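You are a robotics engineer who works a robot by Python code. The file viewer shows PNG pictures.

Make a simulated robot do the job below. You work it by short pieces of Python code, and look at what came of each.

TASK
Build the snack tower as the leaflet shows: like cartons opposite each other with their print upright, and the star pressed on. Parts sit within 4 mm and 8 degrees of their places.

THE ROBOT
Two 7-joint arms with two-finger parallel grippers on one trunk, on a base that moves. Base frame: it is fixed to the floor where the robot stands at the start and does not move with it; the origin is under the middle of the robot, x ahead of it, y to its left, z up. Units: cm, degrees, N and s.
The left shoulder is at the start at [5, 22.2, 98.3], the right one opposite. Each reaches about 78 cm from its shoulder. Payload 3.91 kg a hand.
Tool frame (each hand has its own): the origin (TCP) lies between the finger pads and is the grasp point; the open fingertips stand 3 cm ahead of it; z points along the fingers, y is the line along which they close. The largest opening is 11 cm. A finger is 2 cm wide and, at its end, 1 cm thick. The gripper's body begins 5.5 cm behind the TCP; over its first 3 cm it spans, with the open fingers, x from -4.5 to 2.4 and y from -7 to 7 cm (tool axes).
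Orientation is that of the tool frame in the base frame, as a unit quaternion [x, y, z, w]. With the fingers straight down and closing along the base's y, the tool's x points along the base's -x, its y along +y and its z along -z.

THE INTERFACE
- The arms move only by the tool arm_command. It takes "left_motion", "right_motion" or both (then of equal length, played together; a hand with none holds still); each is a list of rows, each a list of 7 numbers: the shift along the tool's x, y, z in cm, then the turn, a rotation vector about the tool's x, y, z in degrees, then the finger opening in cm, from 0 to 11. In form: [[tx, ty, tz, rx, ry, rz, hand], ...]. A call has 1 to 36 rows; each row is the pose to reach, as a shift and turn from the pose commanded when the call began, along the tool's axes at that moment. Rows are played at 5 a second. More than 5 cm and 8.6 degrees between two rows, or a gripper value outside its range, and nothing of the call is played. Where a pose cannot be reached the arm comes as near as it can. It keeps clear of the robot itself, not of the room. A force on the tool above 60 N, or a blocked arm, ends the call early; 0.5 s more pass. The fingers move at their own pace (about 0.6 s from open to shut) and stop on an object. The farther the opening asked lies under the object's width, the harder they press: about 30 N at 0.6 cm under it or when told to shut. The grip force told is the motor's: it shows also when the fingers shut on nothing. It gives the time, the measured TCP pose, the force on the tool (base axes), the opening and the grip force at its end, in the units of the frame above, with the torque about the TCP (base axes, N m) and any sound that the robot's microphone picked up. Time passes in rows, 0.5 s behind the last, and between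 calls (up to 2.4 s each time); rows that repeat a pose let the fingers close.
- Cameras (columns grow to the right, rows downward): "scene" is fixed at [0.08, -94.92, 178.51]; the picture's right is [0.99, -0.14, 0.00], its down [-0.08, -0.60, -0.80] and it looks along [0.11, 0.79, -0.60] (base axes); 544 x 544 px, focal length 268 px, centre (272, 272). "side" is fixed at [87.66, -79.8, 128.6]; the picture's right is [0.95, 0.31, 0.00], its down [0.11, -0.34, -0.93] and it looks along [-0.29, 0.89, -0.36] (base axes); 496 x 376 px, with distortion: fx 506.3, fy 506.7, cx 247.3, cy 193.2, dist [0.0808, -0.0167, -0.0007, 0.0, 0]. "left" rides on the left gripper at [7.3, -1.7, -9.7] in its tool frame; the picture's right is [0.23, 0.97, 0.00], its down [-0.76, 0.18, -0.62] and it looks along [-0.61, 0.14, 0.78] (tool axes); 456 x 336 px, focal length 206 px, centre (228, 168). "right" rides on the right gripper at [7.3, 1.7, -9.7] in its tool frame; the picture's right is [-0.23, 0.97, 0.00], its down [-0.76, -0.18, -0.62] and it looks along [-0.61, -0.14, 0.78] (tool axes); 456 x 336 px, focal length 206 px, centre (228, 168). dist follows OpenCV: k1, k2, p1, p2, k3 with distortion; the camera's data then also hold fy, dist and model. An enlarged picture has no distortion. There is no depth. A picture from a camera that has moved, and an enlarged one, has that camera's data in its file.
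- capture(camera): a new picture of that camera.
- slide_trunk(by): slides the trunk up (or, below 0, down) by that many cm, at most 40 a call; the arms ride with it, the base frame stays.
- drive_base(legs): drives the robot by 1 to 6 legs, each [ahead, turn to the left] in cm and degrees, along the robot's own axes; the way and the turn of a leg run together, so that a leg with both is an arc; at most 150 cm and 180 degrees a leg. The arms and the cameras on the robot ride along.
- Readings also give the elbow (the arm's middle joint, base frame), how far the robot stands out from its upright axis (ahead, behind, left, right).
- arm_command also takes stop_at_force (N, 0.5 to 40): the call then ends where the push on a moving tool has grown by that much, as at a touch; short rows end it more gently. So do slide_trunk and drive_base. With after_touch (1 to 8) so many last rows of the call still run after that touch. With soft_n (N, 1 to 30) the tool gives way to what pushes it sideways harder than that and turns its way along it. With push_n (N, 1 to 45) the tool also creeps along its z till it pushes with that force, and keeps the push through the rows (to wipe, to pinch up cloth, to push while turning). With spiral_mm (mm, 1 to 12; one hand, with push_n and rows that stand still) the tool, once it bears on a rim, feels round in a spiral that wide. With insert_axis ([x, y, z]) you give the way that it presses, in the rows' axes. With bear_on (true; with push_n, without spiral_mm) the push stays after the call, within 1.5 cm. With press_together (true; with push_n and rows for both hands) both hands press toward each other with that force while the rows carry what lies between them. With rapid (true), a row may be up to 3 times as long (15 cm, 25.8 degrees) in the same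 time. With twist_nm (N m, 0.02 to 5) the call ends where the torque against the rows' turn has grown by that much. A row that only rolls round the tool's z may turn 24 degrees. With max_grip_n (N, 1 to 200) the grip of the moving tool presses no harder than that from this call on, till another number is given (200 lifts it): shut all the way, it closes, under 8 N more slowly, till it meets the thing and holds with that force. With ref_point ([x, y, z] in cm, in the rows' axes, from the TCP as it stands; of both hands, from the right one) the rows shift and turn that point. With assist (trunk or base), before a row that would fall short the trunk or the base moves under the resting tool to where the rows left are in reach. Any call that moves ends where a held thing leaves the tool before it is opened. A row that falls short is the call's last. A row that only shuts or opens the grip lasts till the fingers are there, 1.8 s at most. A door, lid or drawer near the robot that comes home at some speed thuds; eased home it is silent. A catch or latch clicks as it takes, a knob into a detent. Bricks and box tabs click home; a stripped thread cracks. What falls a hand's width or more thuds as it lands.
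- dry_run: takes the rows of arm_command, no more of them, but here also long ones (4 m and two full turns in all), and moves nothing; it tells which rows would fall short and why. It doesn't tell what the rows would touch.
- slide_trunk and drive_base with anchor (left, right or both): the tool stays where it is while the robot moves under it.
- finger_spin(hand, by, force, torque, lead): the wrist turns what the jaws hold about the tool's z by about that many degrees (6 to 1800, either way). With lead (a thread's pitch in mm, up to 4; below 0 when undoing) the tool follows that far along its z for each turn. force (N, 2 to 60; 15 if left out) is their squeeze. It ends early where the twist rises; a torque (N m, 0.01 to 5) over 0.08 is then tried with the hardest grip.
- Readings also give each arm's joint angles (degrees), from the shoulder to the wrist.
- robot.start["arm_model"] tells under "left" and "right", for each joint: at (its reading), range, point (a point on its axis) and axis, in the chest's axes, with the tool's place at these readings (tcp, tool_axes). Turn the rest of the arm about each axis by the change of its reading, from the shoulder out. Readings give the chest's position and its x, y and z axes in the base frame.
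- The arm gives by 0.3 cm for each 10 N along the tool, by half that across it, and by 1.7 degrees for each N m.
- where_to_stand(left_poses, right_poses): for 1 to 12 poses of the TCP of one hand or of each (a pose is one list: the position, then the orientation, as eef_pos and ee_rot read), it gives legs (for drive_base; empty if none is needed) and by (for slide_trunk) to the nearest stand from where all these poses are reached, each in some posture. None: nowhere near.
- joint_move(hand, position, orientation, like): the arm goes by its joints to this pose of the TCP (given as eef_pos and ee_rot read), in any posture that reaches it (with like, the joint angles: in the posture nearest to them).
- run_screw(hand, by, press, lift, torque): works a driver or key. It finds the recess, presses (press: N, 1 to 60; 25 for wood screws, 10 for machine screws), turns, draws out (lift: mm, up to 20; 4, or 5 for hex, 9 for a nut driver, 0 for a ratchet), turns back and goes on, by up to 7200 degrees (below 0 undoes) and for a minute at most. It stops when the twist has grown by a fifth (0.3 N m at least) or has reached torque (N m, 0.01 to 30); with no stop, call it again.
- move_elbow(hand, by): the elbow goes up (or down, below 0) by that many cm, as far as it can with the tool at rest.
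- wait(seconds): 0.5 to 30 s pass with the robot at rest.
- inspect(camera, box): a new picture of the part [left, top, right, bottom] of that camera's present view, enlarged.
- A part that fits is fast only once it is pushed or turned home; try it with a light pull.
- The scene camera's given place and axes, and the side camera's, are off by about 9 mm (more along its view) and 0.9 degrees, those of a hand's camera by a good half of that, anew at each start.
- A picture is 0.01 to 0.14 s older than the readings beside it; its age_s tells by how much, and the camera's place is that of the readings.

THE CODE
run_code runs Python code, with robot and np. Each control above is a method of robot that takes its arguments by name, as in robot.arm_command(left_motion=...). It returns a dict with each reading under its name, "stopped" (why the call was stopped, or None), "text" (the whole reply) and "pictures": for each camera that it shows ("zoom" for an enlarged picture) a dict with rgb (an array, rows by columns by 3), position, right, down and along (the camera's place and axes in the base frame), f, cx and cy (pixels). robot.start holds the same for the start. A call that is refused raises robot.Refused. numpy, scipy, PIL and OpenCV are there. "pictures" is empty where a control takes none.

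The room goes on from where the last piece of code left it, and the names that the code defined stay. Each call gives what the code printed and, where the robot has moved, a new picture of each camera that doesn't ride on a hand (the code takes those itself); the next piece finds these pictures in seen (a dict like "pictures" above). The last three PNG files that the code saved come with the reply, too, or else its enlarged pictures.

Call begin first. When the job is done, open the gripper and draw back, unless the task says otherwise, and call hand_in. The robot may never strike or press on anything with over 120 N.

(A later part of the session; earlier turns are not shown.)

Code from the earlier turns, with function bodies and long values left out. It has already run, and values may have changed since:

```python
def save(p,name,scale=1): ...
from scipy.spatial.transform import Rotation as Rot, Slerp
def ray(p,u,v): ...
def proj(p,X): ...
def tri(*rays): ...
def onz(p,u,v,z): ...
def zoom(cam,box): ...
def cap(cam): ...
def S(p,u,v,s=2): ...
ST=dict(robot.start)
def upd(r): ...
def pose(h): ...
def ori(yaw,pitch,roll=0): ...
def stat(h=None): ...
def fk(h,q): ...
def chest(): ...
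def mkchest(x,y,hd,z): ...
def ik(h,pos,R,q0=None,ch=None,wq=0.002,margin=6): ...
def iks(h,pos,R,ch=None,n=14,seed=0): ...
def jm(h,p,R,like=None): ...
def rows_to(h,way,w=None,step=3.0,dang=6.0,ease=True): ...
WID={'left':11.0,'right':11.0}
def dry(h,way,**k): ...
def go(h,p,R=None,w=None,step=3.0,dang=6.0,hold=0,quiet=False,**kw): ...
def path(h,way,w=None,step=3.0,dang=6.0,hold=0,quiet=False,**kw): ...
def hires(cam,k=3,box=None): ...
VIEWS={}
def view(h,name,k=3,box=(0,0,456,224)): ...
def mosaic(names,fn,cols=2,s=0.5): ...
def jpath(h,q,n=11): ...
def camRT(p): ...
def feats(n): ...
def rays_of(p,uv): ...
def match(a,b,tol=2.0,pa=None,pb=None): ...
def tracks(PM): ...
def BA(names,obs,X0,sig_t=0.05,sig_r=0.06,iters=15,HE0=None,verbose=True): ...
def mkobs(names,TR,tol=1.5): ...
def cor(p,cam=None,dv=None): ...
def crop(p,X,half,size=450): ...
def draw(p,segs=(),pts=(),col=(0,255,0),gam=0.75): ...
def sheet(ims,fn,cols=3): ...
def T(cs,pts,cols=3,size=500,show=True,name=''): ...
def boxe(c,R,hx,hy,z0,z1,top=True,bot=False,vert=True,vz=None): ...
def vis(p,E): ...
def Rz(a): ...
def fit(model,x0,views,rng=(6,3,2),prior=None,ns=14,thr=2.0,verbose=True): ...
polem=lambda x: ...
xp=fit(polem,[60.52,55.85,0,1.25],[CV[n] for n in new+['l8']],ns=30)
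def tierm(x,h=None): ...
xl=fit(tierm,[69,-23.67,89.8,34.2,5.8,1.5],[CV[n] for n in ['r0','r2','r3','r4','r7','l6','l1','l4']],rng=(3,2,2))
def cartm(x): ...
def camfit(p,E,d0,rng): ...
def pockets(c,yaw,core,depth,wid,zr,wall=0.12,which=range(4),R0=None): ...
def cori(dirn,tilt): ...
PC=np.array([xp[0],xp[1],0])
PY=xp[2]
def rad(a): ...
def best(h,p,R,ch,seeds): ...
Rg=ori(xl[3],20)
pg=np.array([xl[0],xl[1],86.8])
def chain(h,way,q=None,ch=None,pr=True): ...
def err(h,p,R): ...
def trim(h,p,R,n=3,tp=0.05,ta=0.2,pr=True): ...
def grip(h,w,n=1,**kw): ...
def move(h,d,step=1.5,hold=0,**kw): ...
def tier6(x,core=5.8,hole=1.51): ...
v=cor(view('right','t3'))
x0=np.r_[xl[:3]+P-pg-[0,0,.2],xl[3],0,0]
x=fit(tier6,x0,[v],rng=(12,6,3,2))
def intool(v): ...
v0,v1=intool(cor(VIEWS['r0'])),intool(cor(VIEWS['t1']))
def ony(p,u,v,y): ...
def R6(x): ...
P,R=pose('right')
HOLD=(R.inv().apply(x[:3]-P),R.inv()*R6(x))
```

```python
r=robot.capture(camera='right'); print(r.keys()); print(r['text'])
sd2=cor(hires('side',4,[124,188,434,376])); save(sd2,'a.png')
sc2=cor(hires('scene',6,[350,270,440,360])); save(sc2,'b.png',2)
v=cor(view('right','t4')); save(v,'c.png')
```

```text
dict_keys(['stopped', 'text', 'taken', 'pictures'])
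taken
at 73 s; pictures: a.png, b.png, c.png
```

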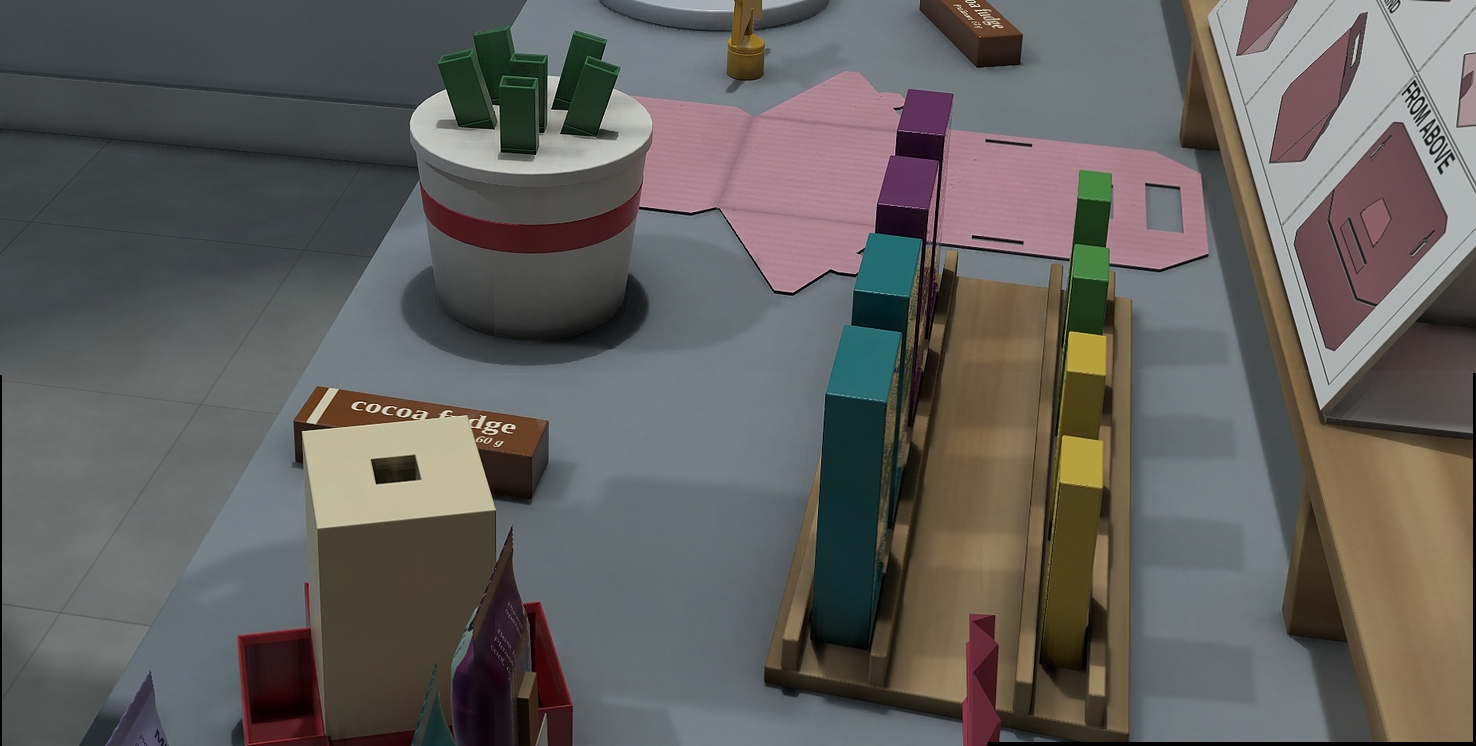

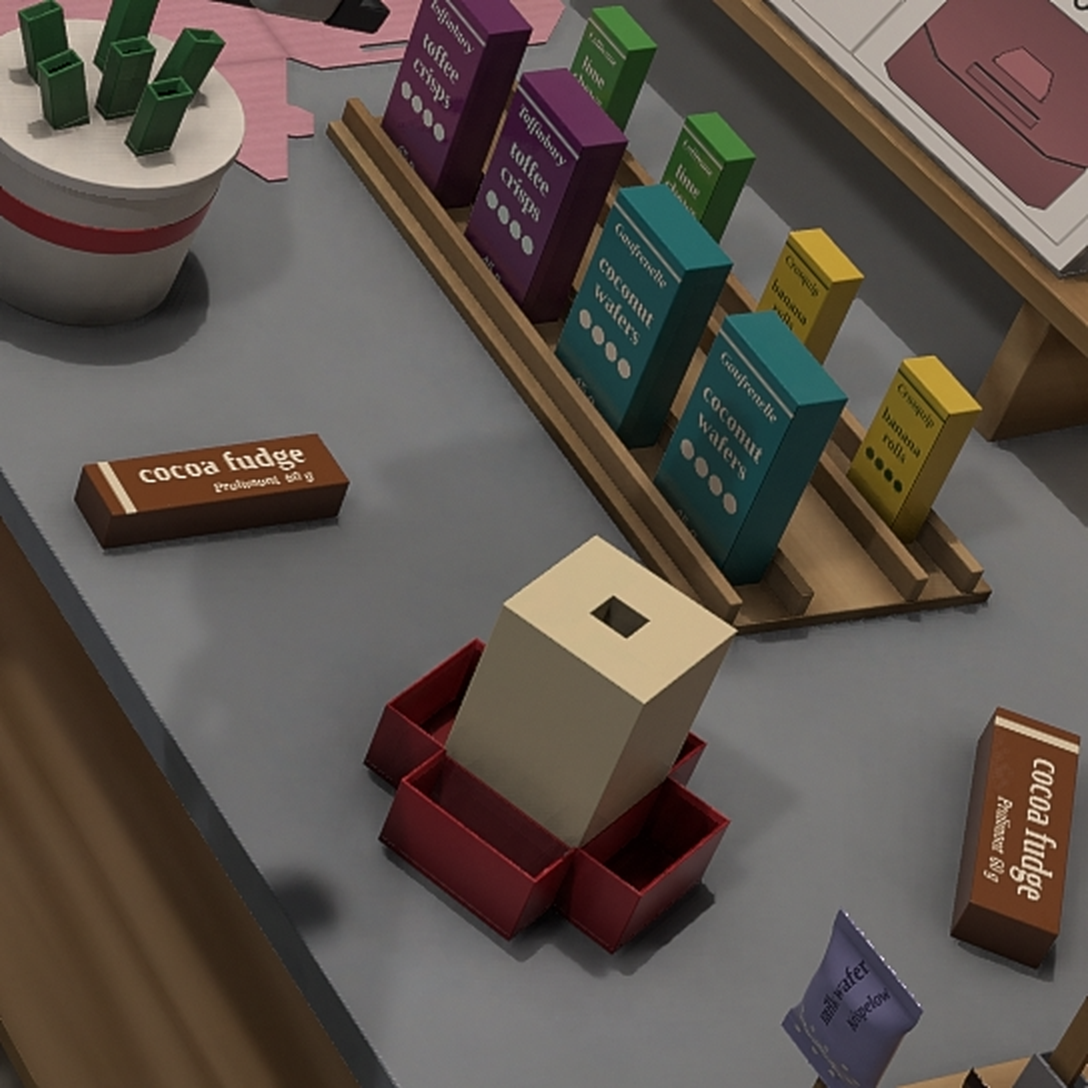

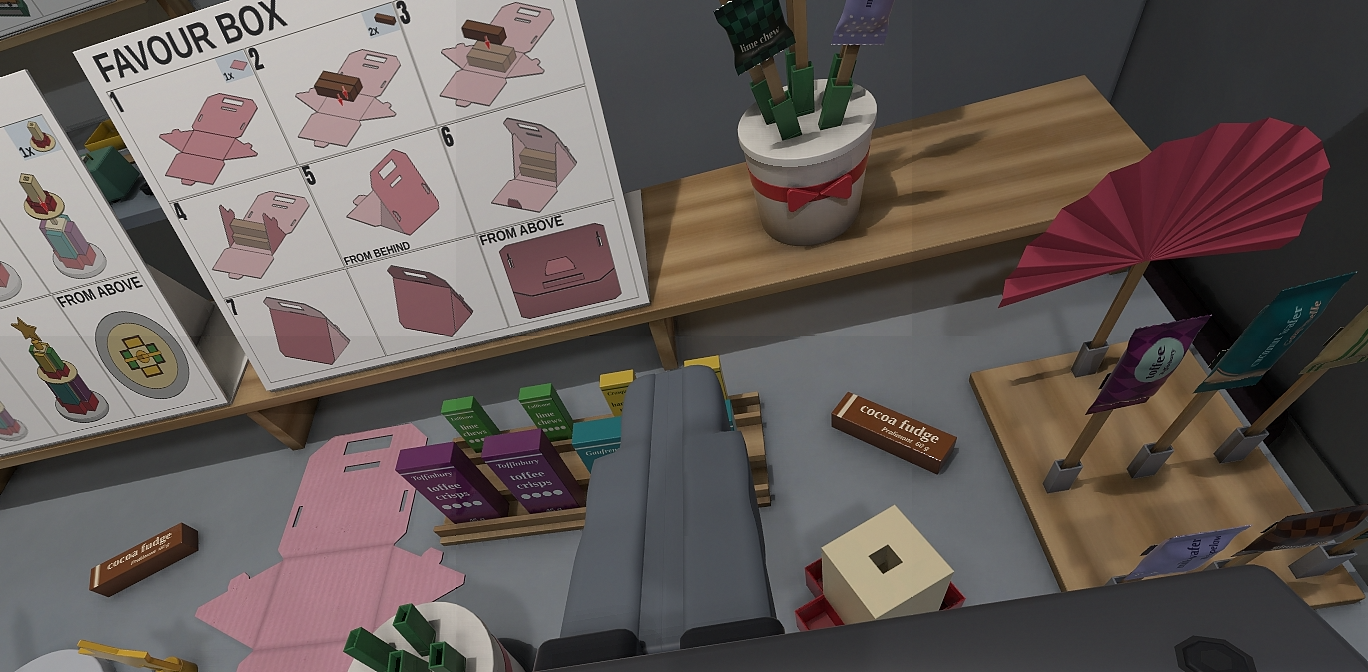

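```python
class Stop(Exception): pass
_go_path=path; _move=move
def path(h,way,w=None,step=3.0,dang=6.0,hold=0,quiet=False,ok=False,**kw):
    if w is not None: WID[h]=w
    rows=rows_to(h,way,None,step,dang); rows+=[rows[-1]]*hold
    assert len(rows)<=36,len(rows)
    r=upd(robot.arm_command(**{h+'_motion':rows},**kw))
    p,R=pose(h); pe=p-np.array(way[-1][0])
    ae=np.degrees((R*way[-1][1].inv()).as_rotvec()) if way[-1][1] is not None else np.zeros(3)
    extra=[l for l in r['text'].split('\n') if not l.startswith(('time','left','right','trunk travel','robot x','stands out','chest '))]
    bad=r['stopped'] or np.linalg.norm(pe)>0.8 or np.linalg.norm(ae)>2
    if not quiet or bad or extra:
        print(h,'at',p,'err',pe,ae.round(2),'F',ST[h+'_ft_force'],'w',ST[h+'_width'],'g',ST[h+'_gripper_force'],'J',ST[h+'_joint angles'],r['stopped'] or '',extra or '')
    if bad and not ok: raise Stop(r['stopped'] or 'fell short')
    return r
def move(h,d,step=1.5,hold=0,ok=False,**kw):
    r=_move(h,d,step,hold,**kw)
    if r['stopped'] and not ok: raise Stop(r['stopped'])
    return r
def settle(t=0.5):
    return upd(robot.wait(seconds=t))
X,e=tri(ray(sd2,395,468),ray(sc2,620/2,616/2),ray(v,885,559)); print(X,e)
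xl2=fit(tierm,[*X,26,5.81,1.51],[sd2,sc2,v],rng=(10,5,3,2),prior=[1,1,1,50,.001,.001])
for i in range(4):
    settle(); c=cap('right'); P,R=pose('right'); print(P,R.inv().apply(c['position']-P),ST['right_ft_force'])
Rg=ori(xl2[3],20); pg=np.array([xl2[0],xl2[1],86.3]); zg=Rg.apply([0,0,1])
way=[(pg-12*zg+[0,0,12],Rg),(pg-10*zg,Rg),(pg,Rg),(pg+[0,0,25],Rg)]
print(dry('right',way)); o=chain('right',way)
```

```text
[ 66.733 -25.132  89.892] [0.03, 0.05, 0.04]
fit [ 66.758 -25.069  89.788  27.755   5.81    1.51 ] n 311 med 0.29 inl 0.82
[ 55.83 -17.67 117.87] [ 7.402  1.747 -9.701] [-0.4, 1.1, -1.2]
[ 55.84 -17.68 117.86] [ 7.408  1.746 -9.714] [0.4, -1.0, -0.2]
[ 55.84 -17.69 117.86] [ 7.398  1.746 -9.711] [-0.2, 0.5, -0.5]
[ 55.84 -17.69 117.86] [ 7.408  1.737 -9.713] [-0.4, -0.2, 0.5]
every row is in reach
[ 131.   68. -143.  104.   90.   -3. -169.] 0.27 elb [ 15. -49. 117.] wr [ 41. -38. 109.]
[  71.   67.  -91.   94.   68.   -2. -167.] 0.02 elb [ 18. -49. 106.] wr [ 43. -38.  96.]
[  79.   46. -107.   70.   65.    7. -155.] 0.0 elb [ 27. -42. 105.] wr [ 51. -33.  93.]
[ 108.   52. -103.   82.   90.  -22. -169.] 1.12 elb [ 24. -45. 116.] wr [ 50. -32. 118.]
at 75 s; pictures: scene, side
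```

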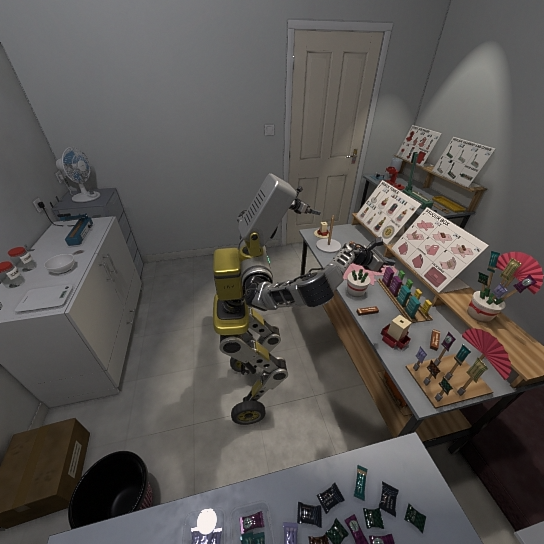

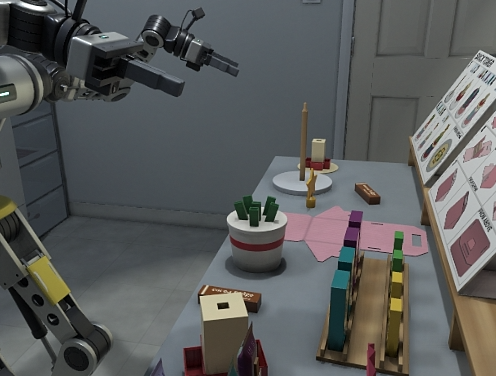

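```python
for tz in (98,110):
  for yw,pt in [(xl2[3],22),(xl2[3]-90,22)]:
    print('trunk',tz,'yaw',yw); S_=set()
    for q,e in iks('right',pg,ori(yw,pt),mkchest(0,0,0,tz),n=30):
        k=tuple((q/25).round()); 
        if k not in S_: S_.add(k); print('  ',q.round(0),e.round(0))
```

```text
trunk 98 yaw 27.75510753288747
   [ 110.   46. -132.   79.   40.    4. -111.] [ 26. -42. 104.]
   [  53.   42.  -37.   79. -111.   41.  -12.] [ 24. -41.  86.]
   [ 86.  52. -93.  79. -89.  16.  -2.] [ 25. -45.  97.]
   [ 101.   50. -116.   79.  114.   -6.  166.] [ 25. -44. 101.]
   [ 48.  -1.  23.  79.  31. -75. 135.] [ 28. -23.  79.]
   [ 89.  52. -98.  79. -86.  14.  -3.] [ 25. -44.  97.]
   [  67.   49.  -62.   79. -101.   29.   -6.] [ 24. -44.  91.]
   [  44.   20.   -3.   79. -130.   61.  -27.] [ 26. -32.  79.]
   [114. -12. 140.  79. -48. -64.  62.] [ 32. -17. 108.]
   [  51.   38.  -31.   79. -114.   44.  -14.] [ 25. -40.  84.]
   [  44.   16.    2.   79. -133.   64.  -30.] [ 26. -30.  79.]
   [ 109.  -17.  130.   79.  138.   69. -113.] [ 33. -15. 106.]
   [ 49.  35. -25.  79.  63. -48. 164.] [ 25. -39.  83.]
   [ 44.  16.   1.  79.  47. -64. 150.] [ 26. -31.  79.]
   [  49.   36.  -27.   79. -116.   47.  -15.] [ 25. -39.  83.]
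   [  54.   42.  -38.   79. -111.   41.  -12.] [ 24. -41.  86.]
   [ 60. -17.  50.  79.  10. -83. 115.] [ 31. -15.  85.]
   [109. -17. 130.  79. -42. -68.  67.] [ 33. -15. 106.]
   [ 106.   48. -125.   79.  158.   -3.  127.] [ 26. -43. 103.]
trunk 98 yaw -62.24489246711253
   [ 102.    3. -134.   47.   62.  -86.  -69.] [ 34. -22. 103.]
   [  63.   -5.  -24.   47.  -47.  -91. -109.] [ 32. -19.  86.]
   [ 62.  -7. -19.  47. 128.  89.  70.] [ 32. -18.  86.]
   [  66.    0.  -36.   47.  -34.  -95. -105.] [ 33. -21.  87.]
   [ 61. -17.   6.  47. 104.  80.  65.] [ 31. -14.  86.]
   [  61.  -17.    6.   47.  -76.  -80. -115.] [ 31. -14.  86.]
   [  62.   -7.  -18.   47.  -53.  -89. -111.] [ 32. -18.  86.]
   [  68.    3.  -44.   47.  -27.  -96. -102.] [ 33. -22.  88.]
   [ 79.   9. -74.  47.   4. -99. -89.] [ 34. -25.  93.]
   [ 82.  10. -83.  47.  13. -98. -85.] [ 34. -25.  94.]
   [  94.    8. -113.   47. -138.   93.  105.] [ 35. -25.  99.]
trunk 110 yaw 27.75510753288747
   [  79.   46. -104.   70.   35.    4. -126.] [ 26. -42. 105.]
   [  44.   37.  -39.   70. -103.   27.  -28.] [ 23. -39.  93.]
   [ 64.  47. -79.  70. -78.   9. -28.] [ 25. -42. 101.]
   [ 54.  44. -61.  70.  89. -17. 155.] [ 24. -42.  97.]
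   [ 36.   5.  15.  70.  45. -58. 127.] [ 24. -25.  87.]
   [ 75.  47. -98.  70. -17.   3. -78.] [ 26. -43. 104.]
   [  41.   34.  -31.   70. -107.   31.  -30.] [ 23. -38.  92.]
   [  45.   39.  -43.   70. -101.   26.  -27.] [ 23. -40.  94.]
   [  81.   46. -110.   70. -122.   -5.   34.] [ 27. -42. 106.]
   [  36.   24.  -13.   70. -117.   42.  -38.] [ 23. -34.  89.]
   [ 97.  -9. 141.  70. -37. -63.  52.] [ 35. -19. 112.]
   [  90.   43. -125.   70.  -97.  -12.   18.] [ 28. -41. 109.]
   [  39.   -2.   26.   70. -143.   63.  -59.] [ 25. -22.  88.]
   [  88.  -17.  121.   70.  156.   70. -116.] [ 34. -15. 108.]
   [ 41.  35. -34.  70.  74. -30. 150.] [ 23. -38.  92.]
   [ 36.   8.  11.  70.  47. -56. 130.] [ 24. -27.  87.]
   [ 69.  47. -88.  70. -63.   6. -37.] [ 25. -43. 102.]
   [  80.   46. -106.   70.   45.    4. -135.] [ 27. -42. 105.]
   [ 88. -17. 121.  70. -24. -70.  64.] [ 34. -15. 108.]
   [  77.   47. -101.   70.    8.    3. -101.] [ 26. -43. 105.]
   [ 53. -17.  59.  70.  15. -72. 101.] [ 29. -15.  93.]
   [ 55.  45. -63.  70.  90. -16. 155.] [ 24. -42.  98.]
trunk 110 yaw -62.24489246711253
   [  84.   -2. -135.   31.   57.  -79.  -65.] [ 34. -20. 105.]
   [ 58.  -8. -20.  31. -55. -79. -93.] [ 31. -17.  96.]
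   [ 58. -17.  14.  31.  92.  71.  84.] [ 30. -14.  96.]
   [ 59.  -7. -25.  31. 130.  81.  88.] [ 31. -18.  96.]
   [ 63.  -1. -49.  31. -26. -85. -86.] [ 32. -20.  98.]
   [ 58. -17.  14.  31. -88. -71. -96.] [ 30. -14.  96.]
   [ 57. -13.  -1.  31. -74. -75. -95.] [ 30. -15.  96.]
   [ 57. -11.  -8.  31. -66. -77. -94.] [ 31. -16.  96.]
   [ 57. -17.  13.  31. -87. -71. -96.] [ 30. -14.  96.]
   [ 68.   2. -73.  31.  -3. -87. -80.] [ 33. -21.  99.]
   [ 57. -14.   3.  31. 103.  74.  85.] [ 30. -15.  96.]
   [ 62.  -2. -47.  31. -28. -85. -87.] [ 32. -20.  97.]
   [  76.    2. -101.   31.   24.  -85.  -72.] [ 34. -21. 102.]
   [  82.   -0. -126.   31. -132.   81.  113.] [ 34. -20. 105.]
at 75 s; pictures: none, as the robot has not moved
```

```python
Rg=ori(xl2[3]-90,22); pg=np.array([xl2[0],xl2[1],86.3])
way=[([60,-22,116],ori(-30,22)),(pg+[0,0,22],Rg)]
print(dry('right',way+[(pg,Rg)])); o=chain('right',way)
path('right',way,w=9,step=2.5,dang=5)
upd(robot.slide_trunk(by=-8)); stat()
v=cor(view('right','t5')); x=fit(tierm,xl2,[v],rng=(6,3,2),prior=[1,1,1,5,.001,.001])
sheet([draw(v,vis(v,tierm(xl2)))],'a.png',1)
print(dry('right',[(pg,Rg)])); o=chain('right',[(pg,Rg)])
```

```text
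every row is in reach
[ 138.   23. -132.   94.   62.  -72.  -79.] 0.0 elb [ 25. -33. 130.] wr [ 45. -13. 123.]
[ 112.    3. -134.   47.   68.  -87.  -78.] 0.0 elb [ 33. -22. 120.] wr [ 59.  -9. 115.]
right at [ 66.89 -25.24 108.44] err [ 0.132 -0.171  0.14 ] [ 0.18 -0.2  -0.17] F [0.1, 0.2, -0.4] w 9.0 g 0.2 J [108.6, 5.7, -124.6, 46.5, 58.6, -90.8, -79.9]  
left p [ 41.83  45.96 104.05] q [ 0.83   0.147  0.53  -0.094] F [-0.1, 0.0, -0.1] w 11.01 g 0.1 J [-20.7, 76.1, 52.3, 128.5, 51.4, -76.0, -136.2] elb [4.45, 51.34, 96.64]
right p [ 66.92 -25.27 100.4 ] q [ 0.709 -0.43   0.479  0.288] F [0.2, 0.2, 0.2] w 9.0 g 0.0 J [109.0, 5.6, -125.3, 46.7, 59.3, -90.5, -79.8] elb [33.46, -23.35, 110.84]
base [-0.09, -0.2, -0.0] chest [-0.07, 0.14, 102.32] out [73.2, 29.3, 58.0, 31.0] stopped None t 79.7
fit [ 66.602 -25.141  89.731  27.659   5.81    1.511] n 43 med 0.21 inl 1.0
every row is in reach
[  94.    4. -129.   44.   55.  -86.  -68.] 0.0 elb [ 35. -22. 103.] wr [59. -9. 93.]
at 80 s; pictures: scene, side, a.png
```

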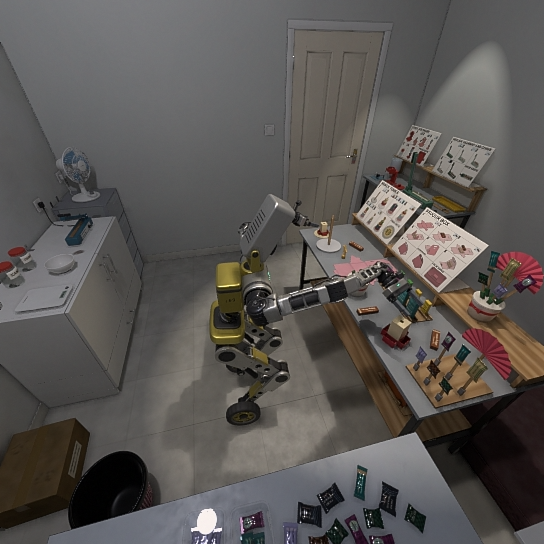

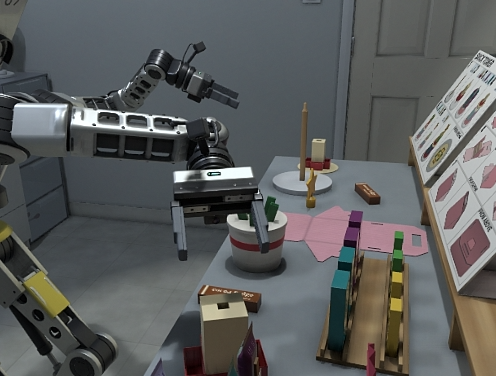

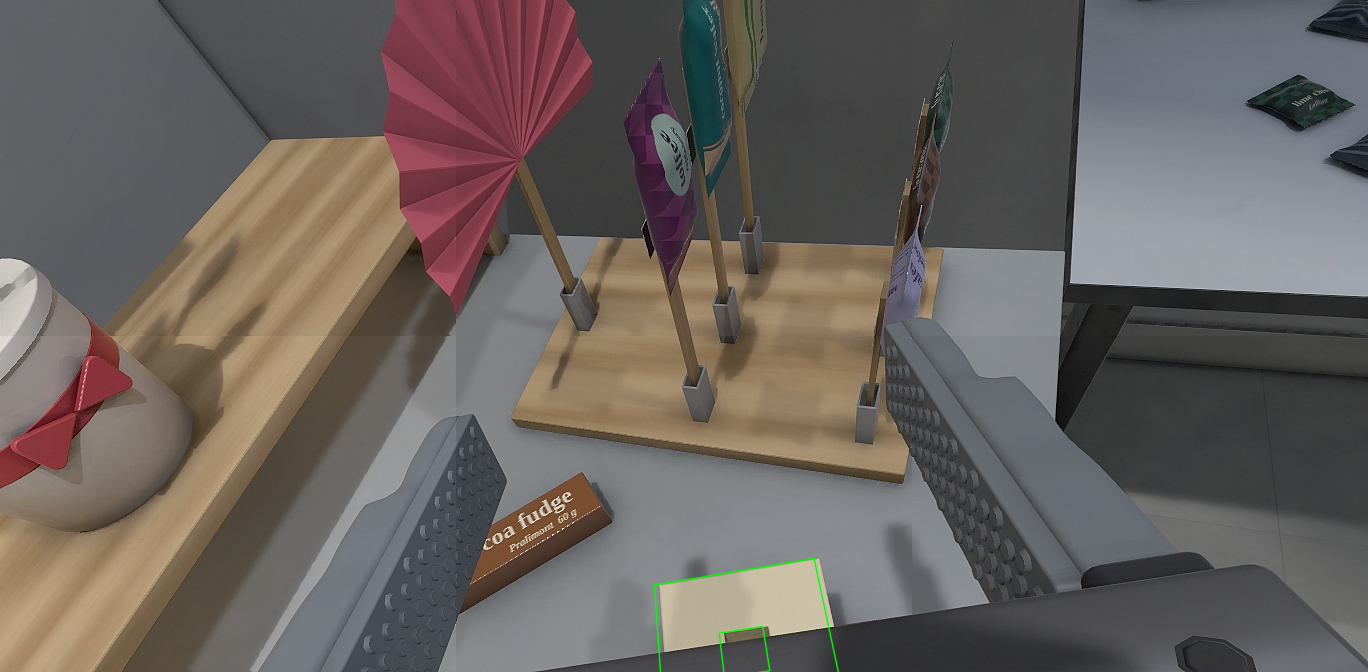

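```python
go('right',pg+[0,0,5],Rg,step=2)
go('right',pg,Rg,step=1,hold=2,stop_at_force=6)
v=cor(view('right','t6')); x=fit(tierm,xl2,[v],rng=(10,6,3,2),prior=[1,1,1,5,.001,.001])
grip('right',0,6,max_grip_n=28)
move('right',[0,0,1.5],step=0.5,hold=2)
def rel(h,v):
    "picture in the tool frame, by the nominal mount and the calibration"
    s=1 if h=='right' else -1
    q=dict(v); q.update(position=np.array([7.33,s*1.70,-9.69]),**CAMT[h]); return cor(q,h)
CAMT={}
for h in('left','right'):
    L=[intool(VIEWS[n]) for n in VIEWS if VIEWS[n]['cam']==h]
    CAMT[h]={k:np.mean([l[k] for l in L],0) for k in('right','down','along')}; print(h,np.mean([l['position'] for l in L],0),np.std([l['position'] for l in L],0),CAMT[h])
def inhand(h,model,x0,name,rng=(12,6,3,2),**kw):
    v=cor(view(h,name)); x=fit(model,x0,[v],rng=rng,**kw)
    Rc,tc=camRT(v); print('  in camera',Rc.T@(x[:3]-tc),np.degrees(Rot.from_matrix(Rc.T@R6(x).as_matrix()).as_rotvec()))
    return x,v
x,v=inhand('right',tier6,np.r_[x[:2],x[2]+1.5,x[3],0,0],'t7')
settle(6); stat('right')
x,v=inhand('right',tier6,x,'t8')
sheet([draw(v,vis(v,tier6(x)))],'a.png',1)
```

```text
right at [ 66.71 -25.    91.32] err [-0.048  0.069  0.02 ] [ 0.05 -0.3  -0.11] F [-0.2, 0.3, 0.0] w 9.0 g 0.1 J [98.8, 6.0, -123.5, 47.4, 52.3, -89.6, -71.8]  
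right at [ 66.74 -24.99  86.2 ] err [-0.018  0.079 -0.1  ] [-0.09  0.27 -0.11] F [-0.5, 0.6, 0.3] w 9.0 g 0.0 J [92.7, 4.5, -124.0, 43.7, 50.1, -87.4, -69.3]  
fit [ 66.675 -25.026  89.887  27.724   5.81    1.516] n 135 med 0.21 inl 0.99
right grip w 5.77 g 30.3 F [-0.1, 0.3, -0.2] p [66.72, -25.19, 86.27] None
right at [ 66.8  -25.1   87.65] moved [0.08 0.09 1.38] F [1.2, 0.1, -0.2] w 5.77 stop: None 
left [ 7.262 -1.774 -9.764] [0.098 0.115 0.057] {'right': array([ 0.227,  0.974, -0.001]), 'down': array([-0.762,  0.177, -0.624]), 'along': array([-0.607,  0.142,  0.782])}
right [ 7.361  1.709 -9.704] [0.072 0.106 0.066] {'right': array([-0.227,  0.974, -0.001]), 'down': array([-0.762, -0.178, -0.622]), 'along': array([-0.606, -0.141,  0.783])}
fit [ 66.564 -25.002  91.389  27.504  -0.037   0.083] n 140 med 0.2 inl 1.0
  in camera [-0.798 -1.911  8.519] [ -11.449 -164.048   43.136]
right p [ 66.81 -25.06  87.62] q [ 0.71  -0.427  0.478  0.291] F [0.6, 0.2, -0.8] w 5.77 g 29.9 J [94.6, 5.4, -123.3, 45.5, 50.1, -88.5, -70.0] elb [34.86, -23.51, 103.53]
base [-0.09, -0.2, -0.0] chest [-0.07, 0.14, 102.27] out [71.7, 29.3, 58.0, 30.8] stopped None t 92.3
fit [ 66.566 -24.972  91.361  27.527  -0.05    0.075] n 140 med 0.03 inl 0.99
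  in camera [-0.798 -1.911  8.519] [ -11.463 -164.047   43.141]
at 92 s; pictures: scene, side, a.png
```

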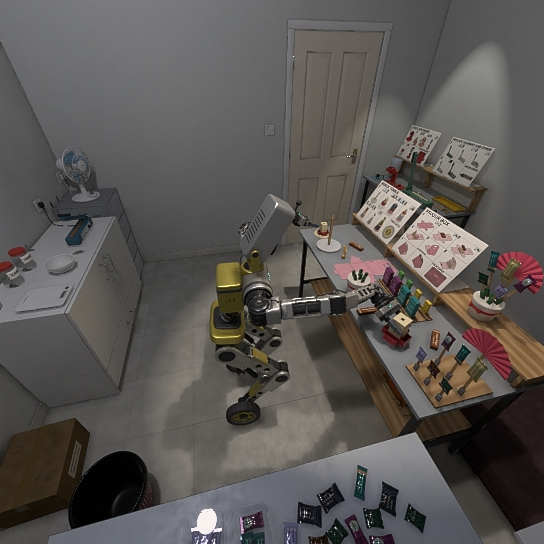

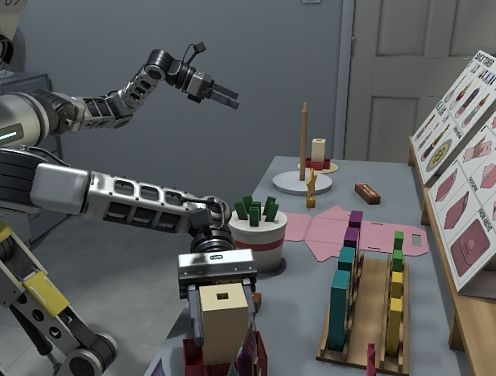

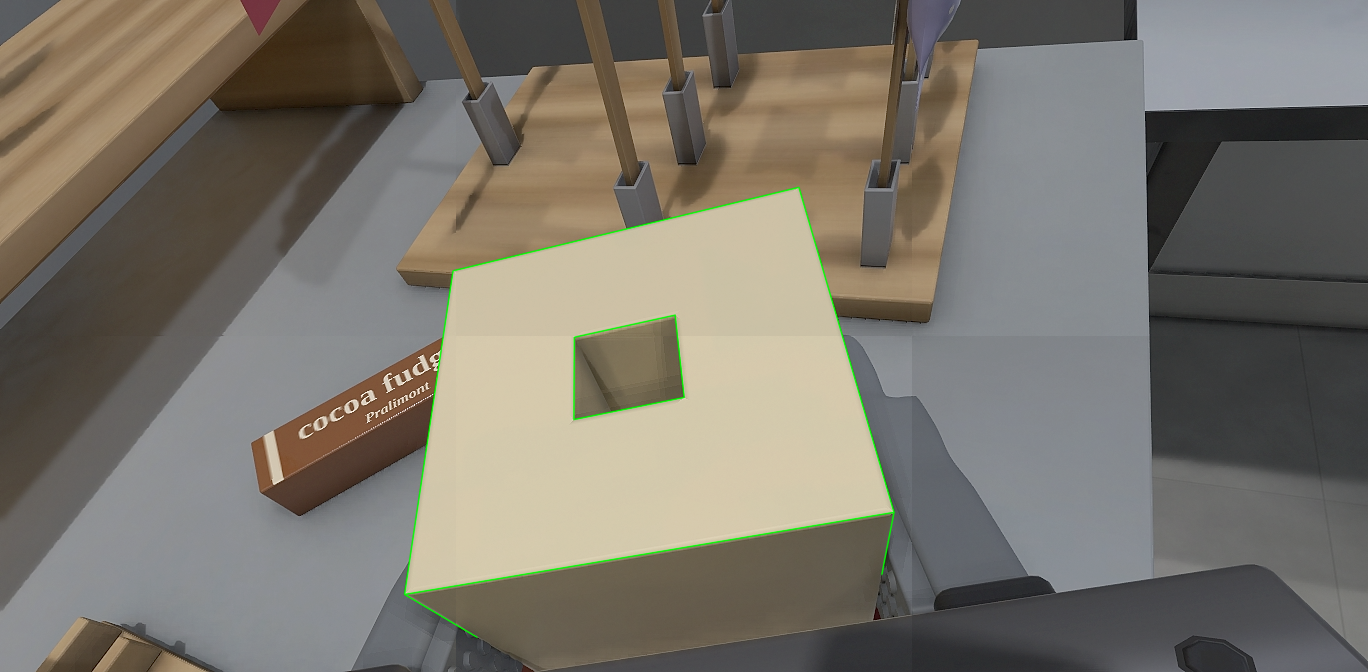

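```python
def trunk(by,**kw):
    r=upd(robot.slide_trunk(by=by,**kw)); print('trunk',ST['chest position'],ST['trunk travel left (down, up)'],'w',ST['left_width'],ST['right_width'],r['stopped'])
    if r['stopped']: raise Stop(r['stopped'])
    return r
for by in (3,5,8):
    trunk(by); x[2]+=by; x,v=inhand('right',tier6,x,'t9')
```

```text
trunk [-0.06, -0.02, 105.0] [-29.5, 18.8] w 11.01 5.77 None
fit [ 66.701 -25.019  94.303  27.472  -0.014   0.039] n 140 med 0.22 inl 0.97
  in camera [-0.798 -1.911  8.518] [ -11.432 -164.017   43.133]
trunk [0.02, -0.09, 110.27] [-34.5, 13.8] w 11.01 5.77 None
fit [ 66.615 -25.05   99.139  27.539   0.015   0.056] n 140 med 0.17 inl 0.96
  in camera [-0.798 -1.911  8.518] [ -11.428 -164.014   43.13 ]
trunk [0.0, 0.05, 118.16] [-42.5, 5.8] w 11.01 5.77 None
fit [ 66.667 -25.134 107.163  27.513  -0.082   0.066] n 140 med 0.08 inl 0.98
  in camera [-0.799 -1.911  8.518] [ -11.469 -164.04    43.11 ]
at 96 s; pictures: scene, side, 317_zoom.png, 318_zoom.png, 319_zoom.png
```

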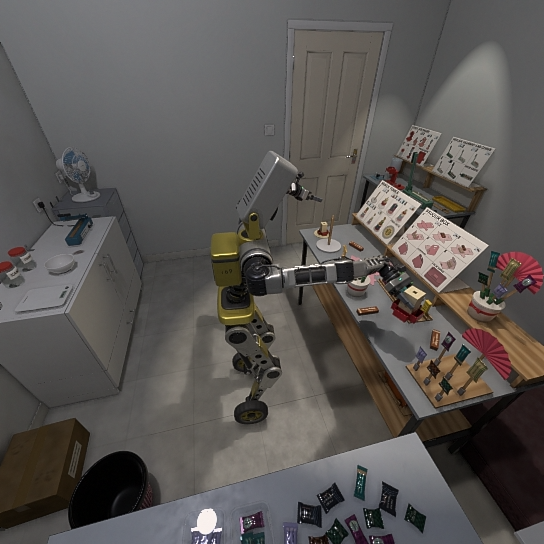

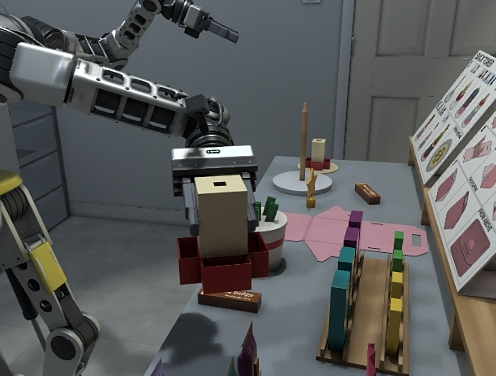

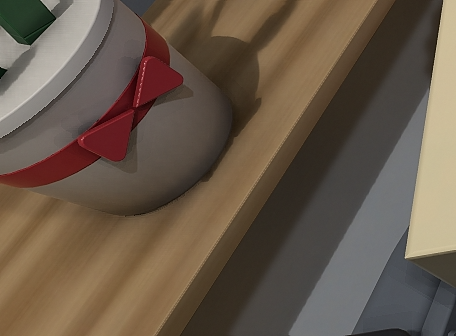

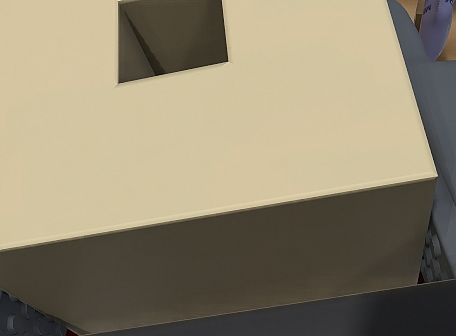

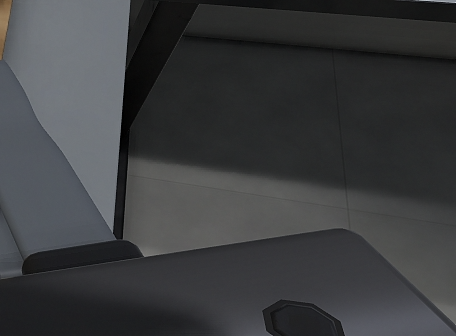

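```python
def drive(legs,**kw):
    r=upd(robot.drive_base(legs=[[float(a),float(b)] for a,b in legs],**kw)); print('base',ST['robot x, y, heading'],'chest',ST['chest position'],'L',ST['left_eef_pos'],'R',ST['right_eef_pos'],'w',ST['left_width'],ST['right_width'],r['stopped'])
    if r['stopped']: raise Stop(r['stopped'])
    return r
Rc,tc=camRT(v); TIERC=(Rc.T@(x[:3]-tc),Rot.from_matrix(Rc.T@R6(x).as_matrix()))
way=[([66,-25,114],ori(-60,22)),([58,-28,114],ori(-57,22))]
print(dry('right',way)); o=chain('right',way)
print('place'); o=chain('right',[(PC+[0,0,z],ori(PY,22)) for z in (113,100,88)],o[-1][0],mkchest(12,22,61,106))
path('right',way,step=1.5,dang=3)
drive([[0,45]])
```

```text
every row is in reach
[ 108.   10. -122.   55.   54.  -92.  -76.] 0.0 elb [ 34. -26. 126.] wr [ 57. -10. 121.]
[ 117.   26. -123.   89.   53. -100.  -65.] 0.0 elb [ 30. -34. 130.] wr [ 48. -13. 121.]
place
[ 130.   28. -117.   96.   61. -108.  -73.] 0.0 elb [ 55.  28. 123.] wr [ 43.  54. 120.]
[ 117.   28. -122.  102.   54. -107.  -57.] 0.0 elb [ 57.  31. 117.] wr [ 43.  54. 107.]
[ 102.   24. -128.   98.   46. -103.  -45.] 0.0 elb [ 57.  34. 111.] wr [43. 54. 95.]
right at [ 58.02 -27.99 114.33] err [0.02 0.01 0.33] [ 0.22  0.25 -0.14] F [0.3, 0.2, 0.5] w 5.77 g 30.0 J [116.6, 26.3, -122.4, 89.1, 52.7, -100.1, -66.1]  
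base [0.1, -0.01, 45.4] chest [0.16, 0.02, 118.1] L [-2.95, 62.18, 120.22] R [60.82, 21.17, 114.34] w 11.01 5.77 None
at 102 s; pictures: scene, side
```

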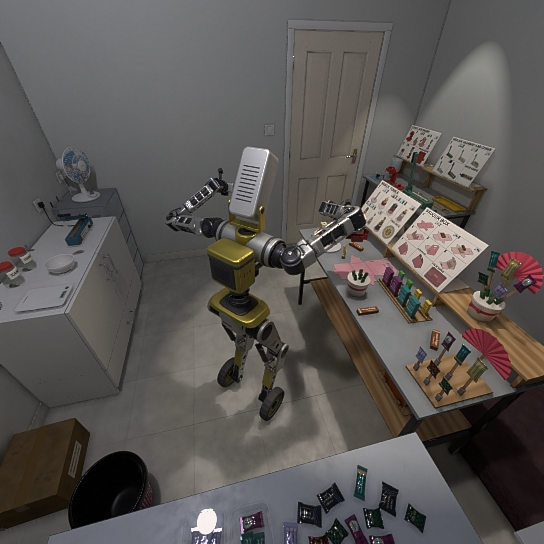

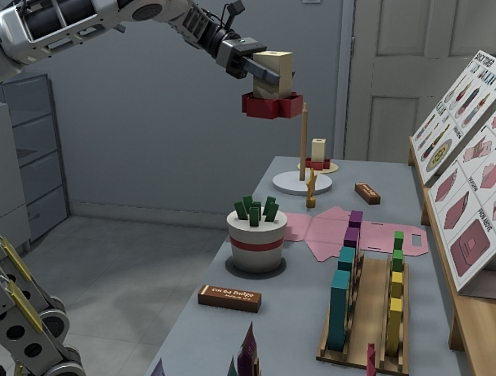

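```python
q0=ST['right_joint angles']
for st_ in [(7.6,20.7,50,106),(6,22,55,106),(5,28,45,106),(4,36,35,106)]:
    print(st_); o=chain('right',[(PC+[0,0,z],ori(PY,22)) for z in (113,100,88)],q0,mkchest(*st_))
    o=chain('left',[([30,66,101],ori(-8,0))],[60,50,-30,100,30,-70,-130],mkchest(*st_))
```

```text
(7.6, 20.7, 50, 106)
[ 123.   14. -114.   75.   58.  -96.  -82.] 0.0 elb [ 48.  26. 121.] wr [ 43.  54. 120.]
[ 112.   14. -120.   82.   51.  -95.  -67.] 0.0 elb [ 50.  28. 116.] wr [ 43.  54. 107.]
[  98.   11. -125.   78.   44.  -91.  -56.] 0.0 elb [ 50.  30. 109.] wr [43. 54. 95.]
[  77.   66.  -84.  115.   14.    9. -112.] 0.0 elb [-18.  66. 103.] wr [ 11.  69. 101.]
(6, 22, 55, 106)
[ 126.   24. -117.   84.   57.  -98.  -81.] 0.0 elb [ 49.  26. 122.] wr [ 43.  54. 120.]
[ 114.   25. -122.   91.   49.  -96.  -65.] 0.0 elb [ 51.  28. 116.] wr [ 43.  54. 107.]
[ 100.   21. -127.   87.   42.  -93.  -54.] 0.0 elb [ 51.  31. 110.] wr [43. 54. 95.]
[  80.   55.  -88.  111.   19.    7. -117.] 0.0 elb [-18.  67. 103.] wr [ 11.  69. 101.]
(5, 28, 45, 106)
[ 126.   21. -114.   87.   57.  -94.  -82.] 0.0 elb [ 47.  26. 122.] wr [ 43.  54. 120.]
[ 114.   21. -120.   94.   48.  -93.  -66.] 0.0 elb [ 49.  28. 117.] wr [ 43.  54. 107.]
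[ 101.   18. -126.   90.   39.  -91.  -54.] 0.0 elb [ 50.  31. 110.] wr [43. 54. 95.]
[  49.   63.  -55.  129.   37.  -11. -142.] 0.0 elb [-17.  74.  97.] wr [ 11.  69. 101.]
(4, 36, 35, 106)
[ 127.   23. -112.   94.   56.  -90.  -82.] 0.0 elb [ 45.  26. 122.] wr [ 43.  54. 120.]
[ 115.   22. -119.  101.   45.  -90.  -67.] 0.0 elb [ 48.  28. 117.] wr [ 43.  54. 107.]
[ 101.   18. -126.   97.   34.  -89.  -55.] 0.0 elb [ 49.  31. 111.] wr [43. 54. 95.]
[  26.   61.  -36.  141.   19.  -21. -133.] 2.5 elb [-13.  83.  93.] wr [ 13.  71. 100.]
at 102 s; pictures: none, as the robot has not moved
```

```python
def drive_to(x,y,hd,back=False):
    bx,by,bh=ST['robot x, y, heading']; d=np.hypot(x-bx,y-by); a=np.degrees(np.arctan2(y-by,x-bx))
    w=lambda t:(t+180)%360-180
    if back: a=w(a+180); d=-d
    if abs(d)>0.5:
        drive([[0,w(a-bh)]]); drive([[d,0]])
    drive([[0,w(hd-ST['robot x, y, heading'][2])]])
drive_to(6,22,55)
stat()
way=[([10,75,116],ori(40,15)),([30,72,110],ori(0,10))]
print(dry('left',way)); o=chain('left',way)
```

```text
base [-0.5, -0.14, 74.8] chest [0.17, 0.03, 118.1] L [-33.34, 52.6, 120.25] R [42.37, 48.61, 114.39] w 11.01 5.77 None
base [5.87, 22.06, 75.1] chest [6.03, 21.98, 118.15] L [-27.49, 74.64, 120.19] R [48.23, 70.63, 114.23] w 11.01 5.77 None
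base [6.2, 22.02, 54.4] chest [5.99, 21.96, 118.15] L [-7.24, 82.78, 120.1] R [62.41, 52.98, 114.3] w 11.01 5.77 None
left p [ -7.24  82.78 120.1 ] q [ 0.672  0.51   0.427 -0.325] F [-0.2, 0.0, 0.4] w 11.01 g 0.1 J [-19.8, 76.3, 51.6, 128.2, 51.5, -76.2, -136.3] elb [-33.4, 55.42, 112.4]
right p [ 62.41  52.98 114.3 ] q [ 0.83  -0.015  0.557  0.012] F [-0.1, 0.1, 0.0] w 5.77 g 29.9 J [116.7, 26.7, -122.2, 89.5, 52.4, -99.8, -66.4] elb [51.0, 26.57, 129.75]
base [6.2, 22.02, 54.4] chest [5.99, 21.96, 118.15] out [63.0, 29.3, 58.0, 41.3] stopped None t 107.2
every row is in reach
[ -32.   90.   39.  137.   37.  -38. -118.] 0.0 elb [-32.  58. 118.] wr [ -4.  63. 121.]
[ -63.  135.   44.  104.   84.   20. -163.] 0.01 elb [-14.  67. 127.] wr [ 11.  72. 113.]
at 107 s; pictures: scene, side
```

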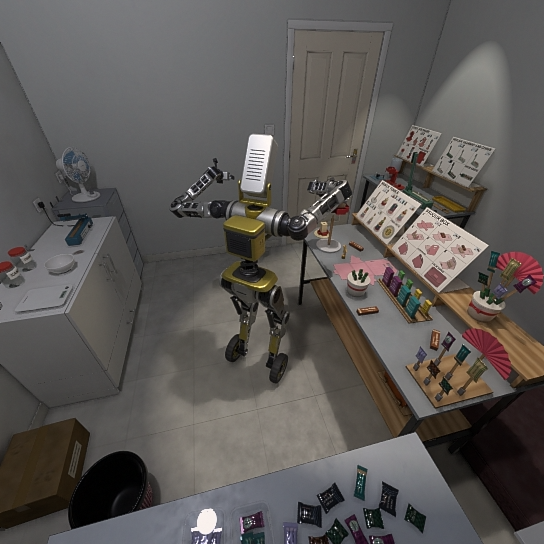

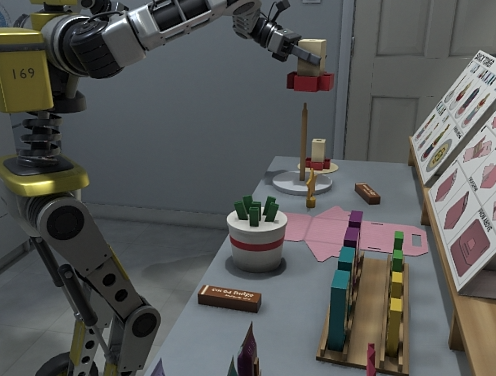

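```python
move('right',[0,0,11],step=1.5)
trunk(-11)
way=[([10,76,108],ori(40,10)),([28,72,101],ori(5,-5)),([35,68,96],ori(-10,-20))]
print(dry('left',way)); o=chain('left',way)
```

```text
right at [ 62.47  52.82 125.36] moved [ 0.06 -0.16 11.06] F [-0.7, -0.2, -0.9] w 5.77 stop: None 
trunk [5.93, 21.95, 107.32] [-31.3, 16.9] w 11.01 5.77 None
every row is in reach
[ -31.   90.   41.  136.   35.  -36. -117.] 0.0 elb [-32.  58. 108.] wr [ -4.  64. 111.]
[ -54.  144.   23.  106.  101.   51. -169.] 1.49 elb [-11.  66. 120.] wr [  9.  72. 100.]
[ -63.  144.   33.  105.   92.   51. -169.] 7.71 elb [-10.  67. 117.] wr [12. 70. 98.]
at 111 s; pictures: scene, side
```

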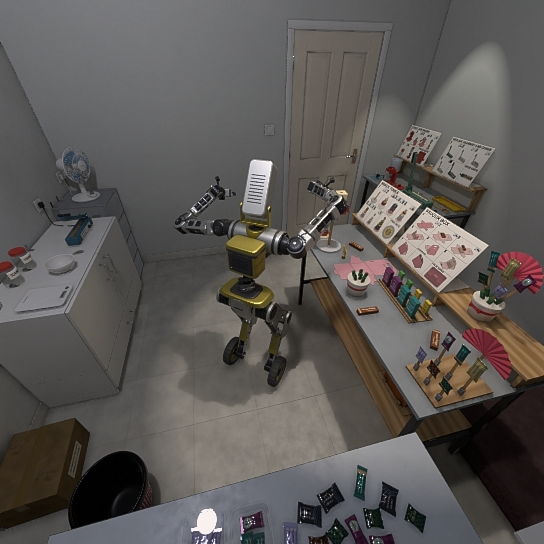

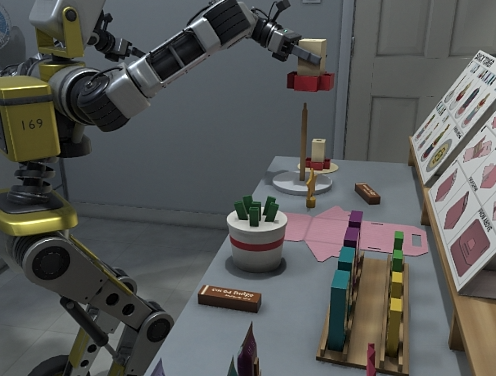

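```python
r=upd(robot.move_elbow(hand='left',by=-12)); stat('left')
print(dry('left',way)); o=chain('left',way)
```

```text
left p [ -7.17  82.78 109.11] q [ 0.672  0.51   0.428 -0.324] F [0.0, -0.9, 0.7] w 11.01 g 0.1 J [29.7, 43.9, 27.4, 128.2, 33.2, -103.3, -165.3] elb [-19.65, 60.84, 89.64]
base [6.21, 22.02, 54.3] chest [5.98, 21.94, 107.13] out [63.0, 29.3, 53.3, 40.8] stopped None t 113.0
every row is in reach
[  24.   35.   13.  136.   45.  -75. -169.] 0.0 elb [-17.  58.  86.] wr [ -4.  64. 111.]
[  58.   56.  -65.  109.   47.    2. -154.] 0.01 elb [-19.  66.  98.] wr [ 9. 70. 99.]
[  58.   38.  -77.   87.   36.   33. -148.] 0.0 elb [-11.  66.  95.] wr [17. 71. 89.]
at 113 s; pictures: scene, side
```

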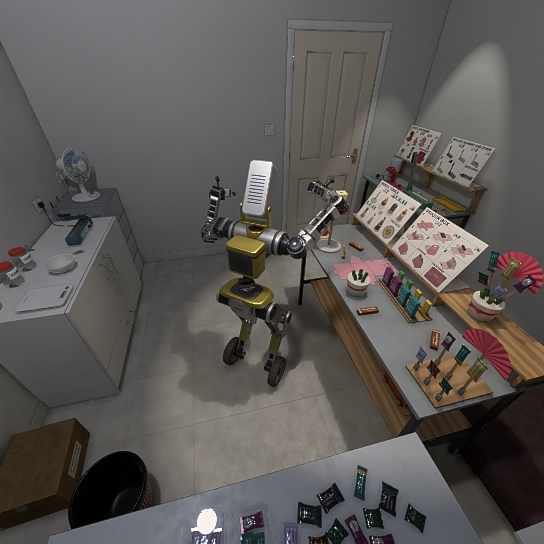

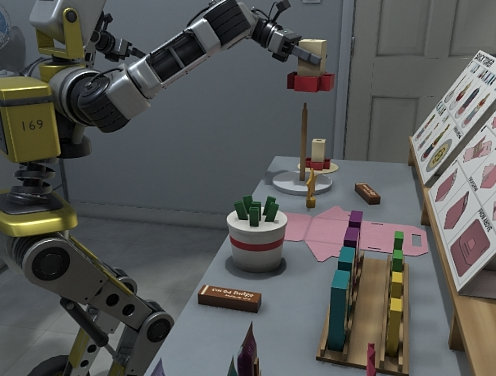

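```python
way=[([10,76,108],ori(40,10)),([26,73,101],ori(5,-5)),([32,71,96],ori(-10,-22))]
path('left',way)
def campose(h):
    p=cor(cap(h),h); Rc,tc=camRT(p); return tc,Rot.from_matrix(Rc)
def objpose(h,OC):
    tc,Rc=campose(h); return tc+Rc.apply(OC[0]),Rc*OC[1]
def tool_for(h,cur,tgt):
    "tool pose that takes the held thing from cur to tgt"
    P,R=pose(h); D=tgt[1]*cur[1].inv()
    return tgt[0]+D.apply(P-cur[0]), D*R
cur=objpose('right',TIERC); print(cur[0],cur[1].as_euler('ZYX',degrees=True))
HL=11.8
tgt=(PC+[0,0,101.8+1.5+HL],Rz(PY+90))
go('right',*tool_for('right',cur,tgt),step=1,hold=2)
cur=objpose('right',TIERC); print(cur[0]-tgt[0],np.degrees((cur[1]*tgt[1].inv()).as_rotvec()))
lv=cor(view('left','o1')); sv=cor(zoom('side',[255,30,365,140]),'side')
def tierfull(c,R,core=5.81,H=11.8,dep=2.65,ph=3.6):
    E=boxe(c,R,core/2,core/2,-H,0,vz=(-H+ph,0))
    for k in range(4):
        Rk=R*Rz(90*k); E+=boxe(c+Rk.apply([core/2+dep/2,0,0]),Rk,dep/2,core/2,-H,-H+ph,bot=True)
    return E+boxe(c,R,.755,.755,-H,-H,vert=False)
E=tierfull(*cur)+polem(xp)
sheet([draw(lv,vis(lv,E))],'a.png',1); s2=crop(sv,PC+[0,0,104],13,800); sheet([draw(s2,vis(s2,E))],'b.png',1)
```

```text
left at [31.84 71.06 95.88] err [-0.16  0.06 -0.12] [ 0.06 -0.18 -0.15] F [-0.8, -0.1, -0.8] w 11.01 g 0.1 J [59.2, 41.5, -78.7, 83.1, 34.8, 41.1, -144.4]  
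[ 62.357  52.808 117.807] [87.561  0.013  0.407]
right at [ 60.56  55.97 111.58] err [-0.193 -0.122 -0.004] [-0.12  0.09  0.13] F [0.7, 0.5, 0.0] w 5.77 g 29.6 J [123.4, 24.0, -117.2, 85.2, 54.8, -97.2, -78.5]  
[-0.038  0.03   0.067] [ 0.016 -0.041  0.226]
at 119 s; pictures: scene, side, a.png, b.png
```

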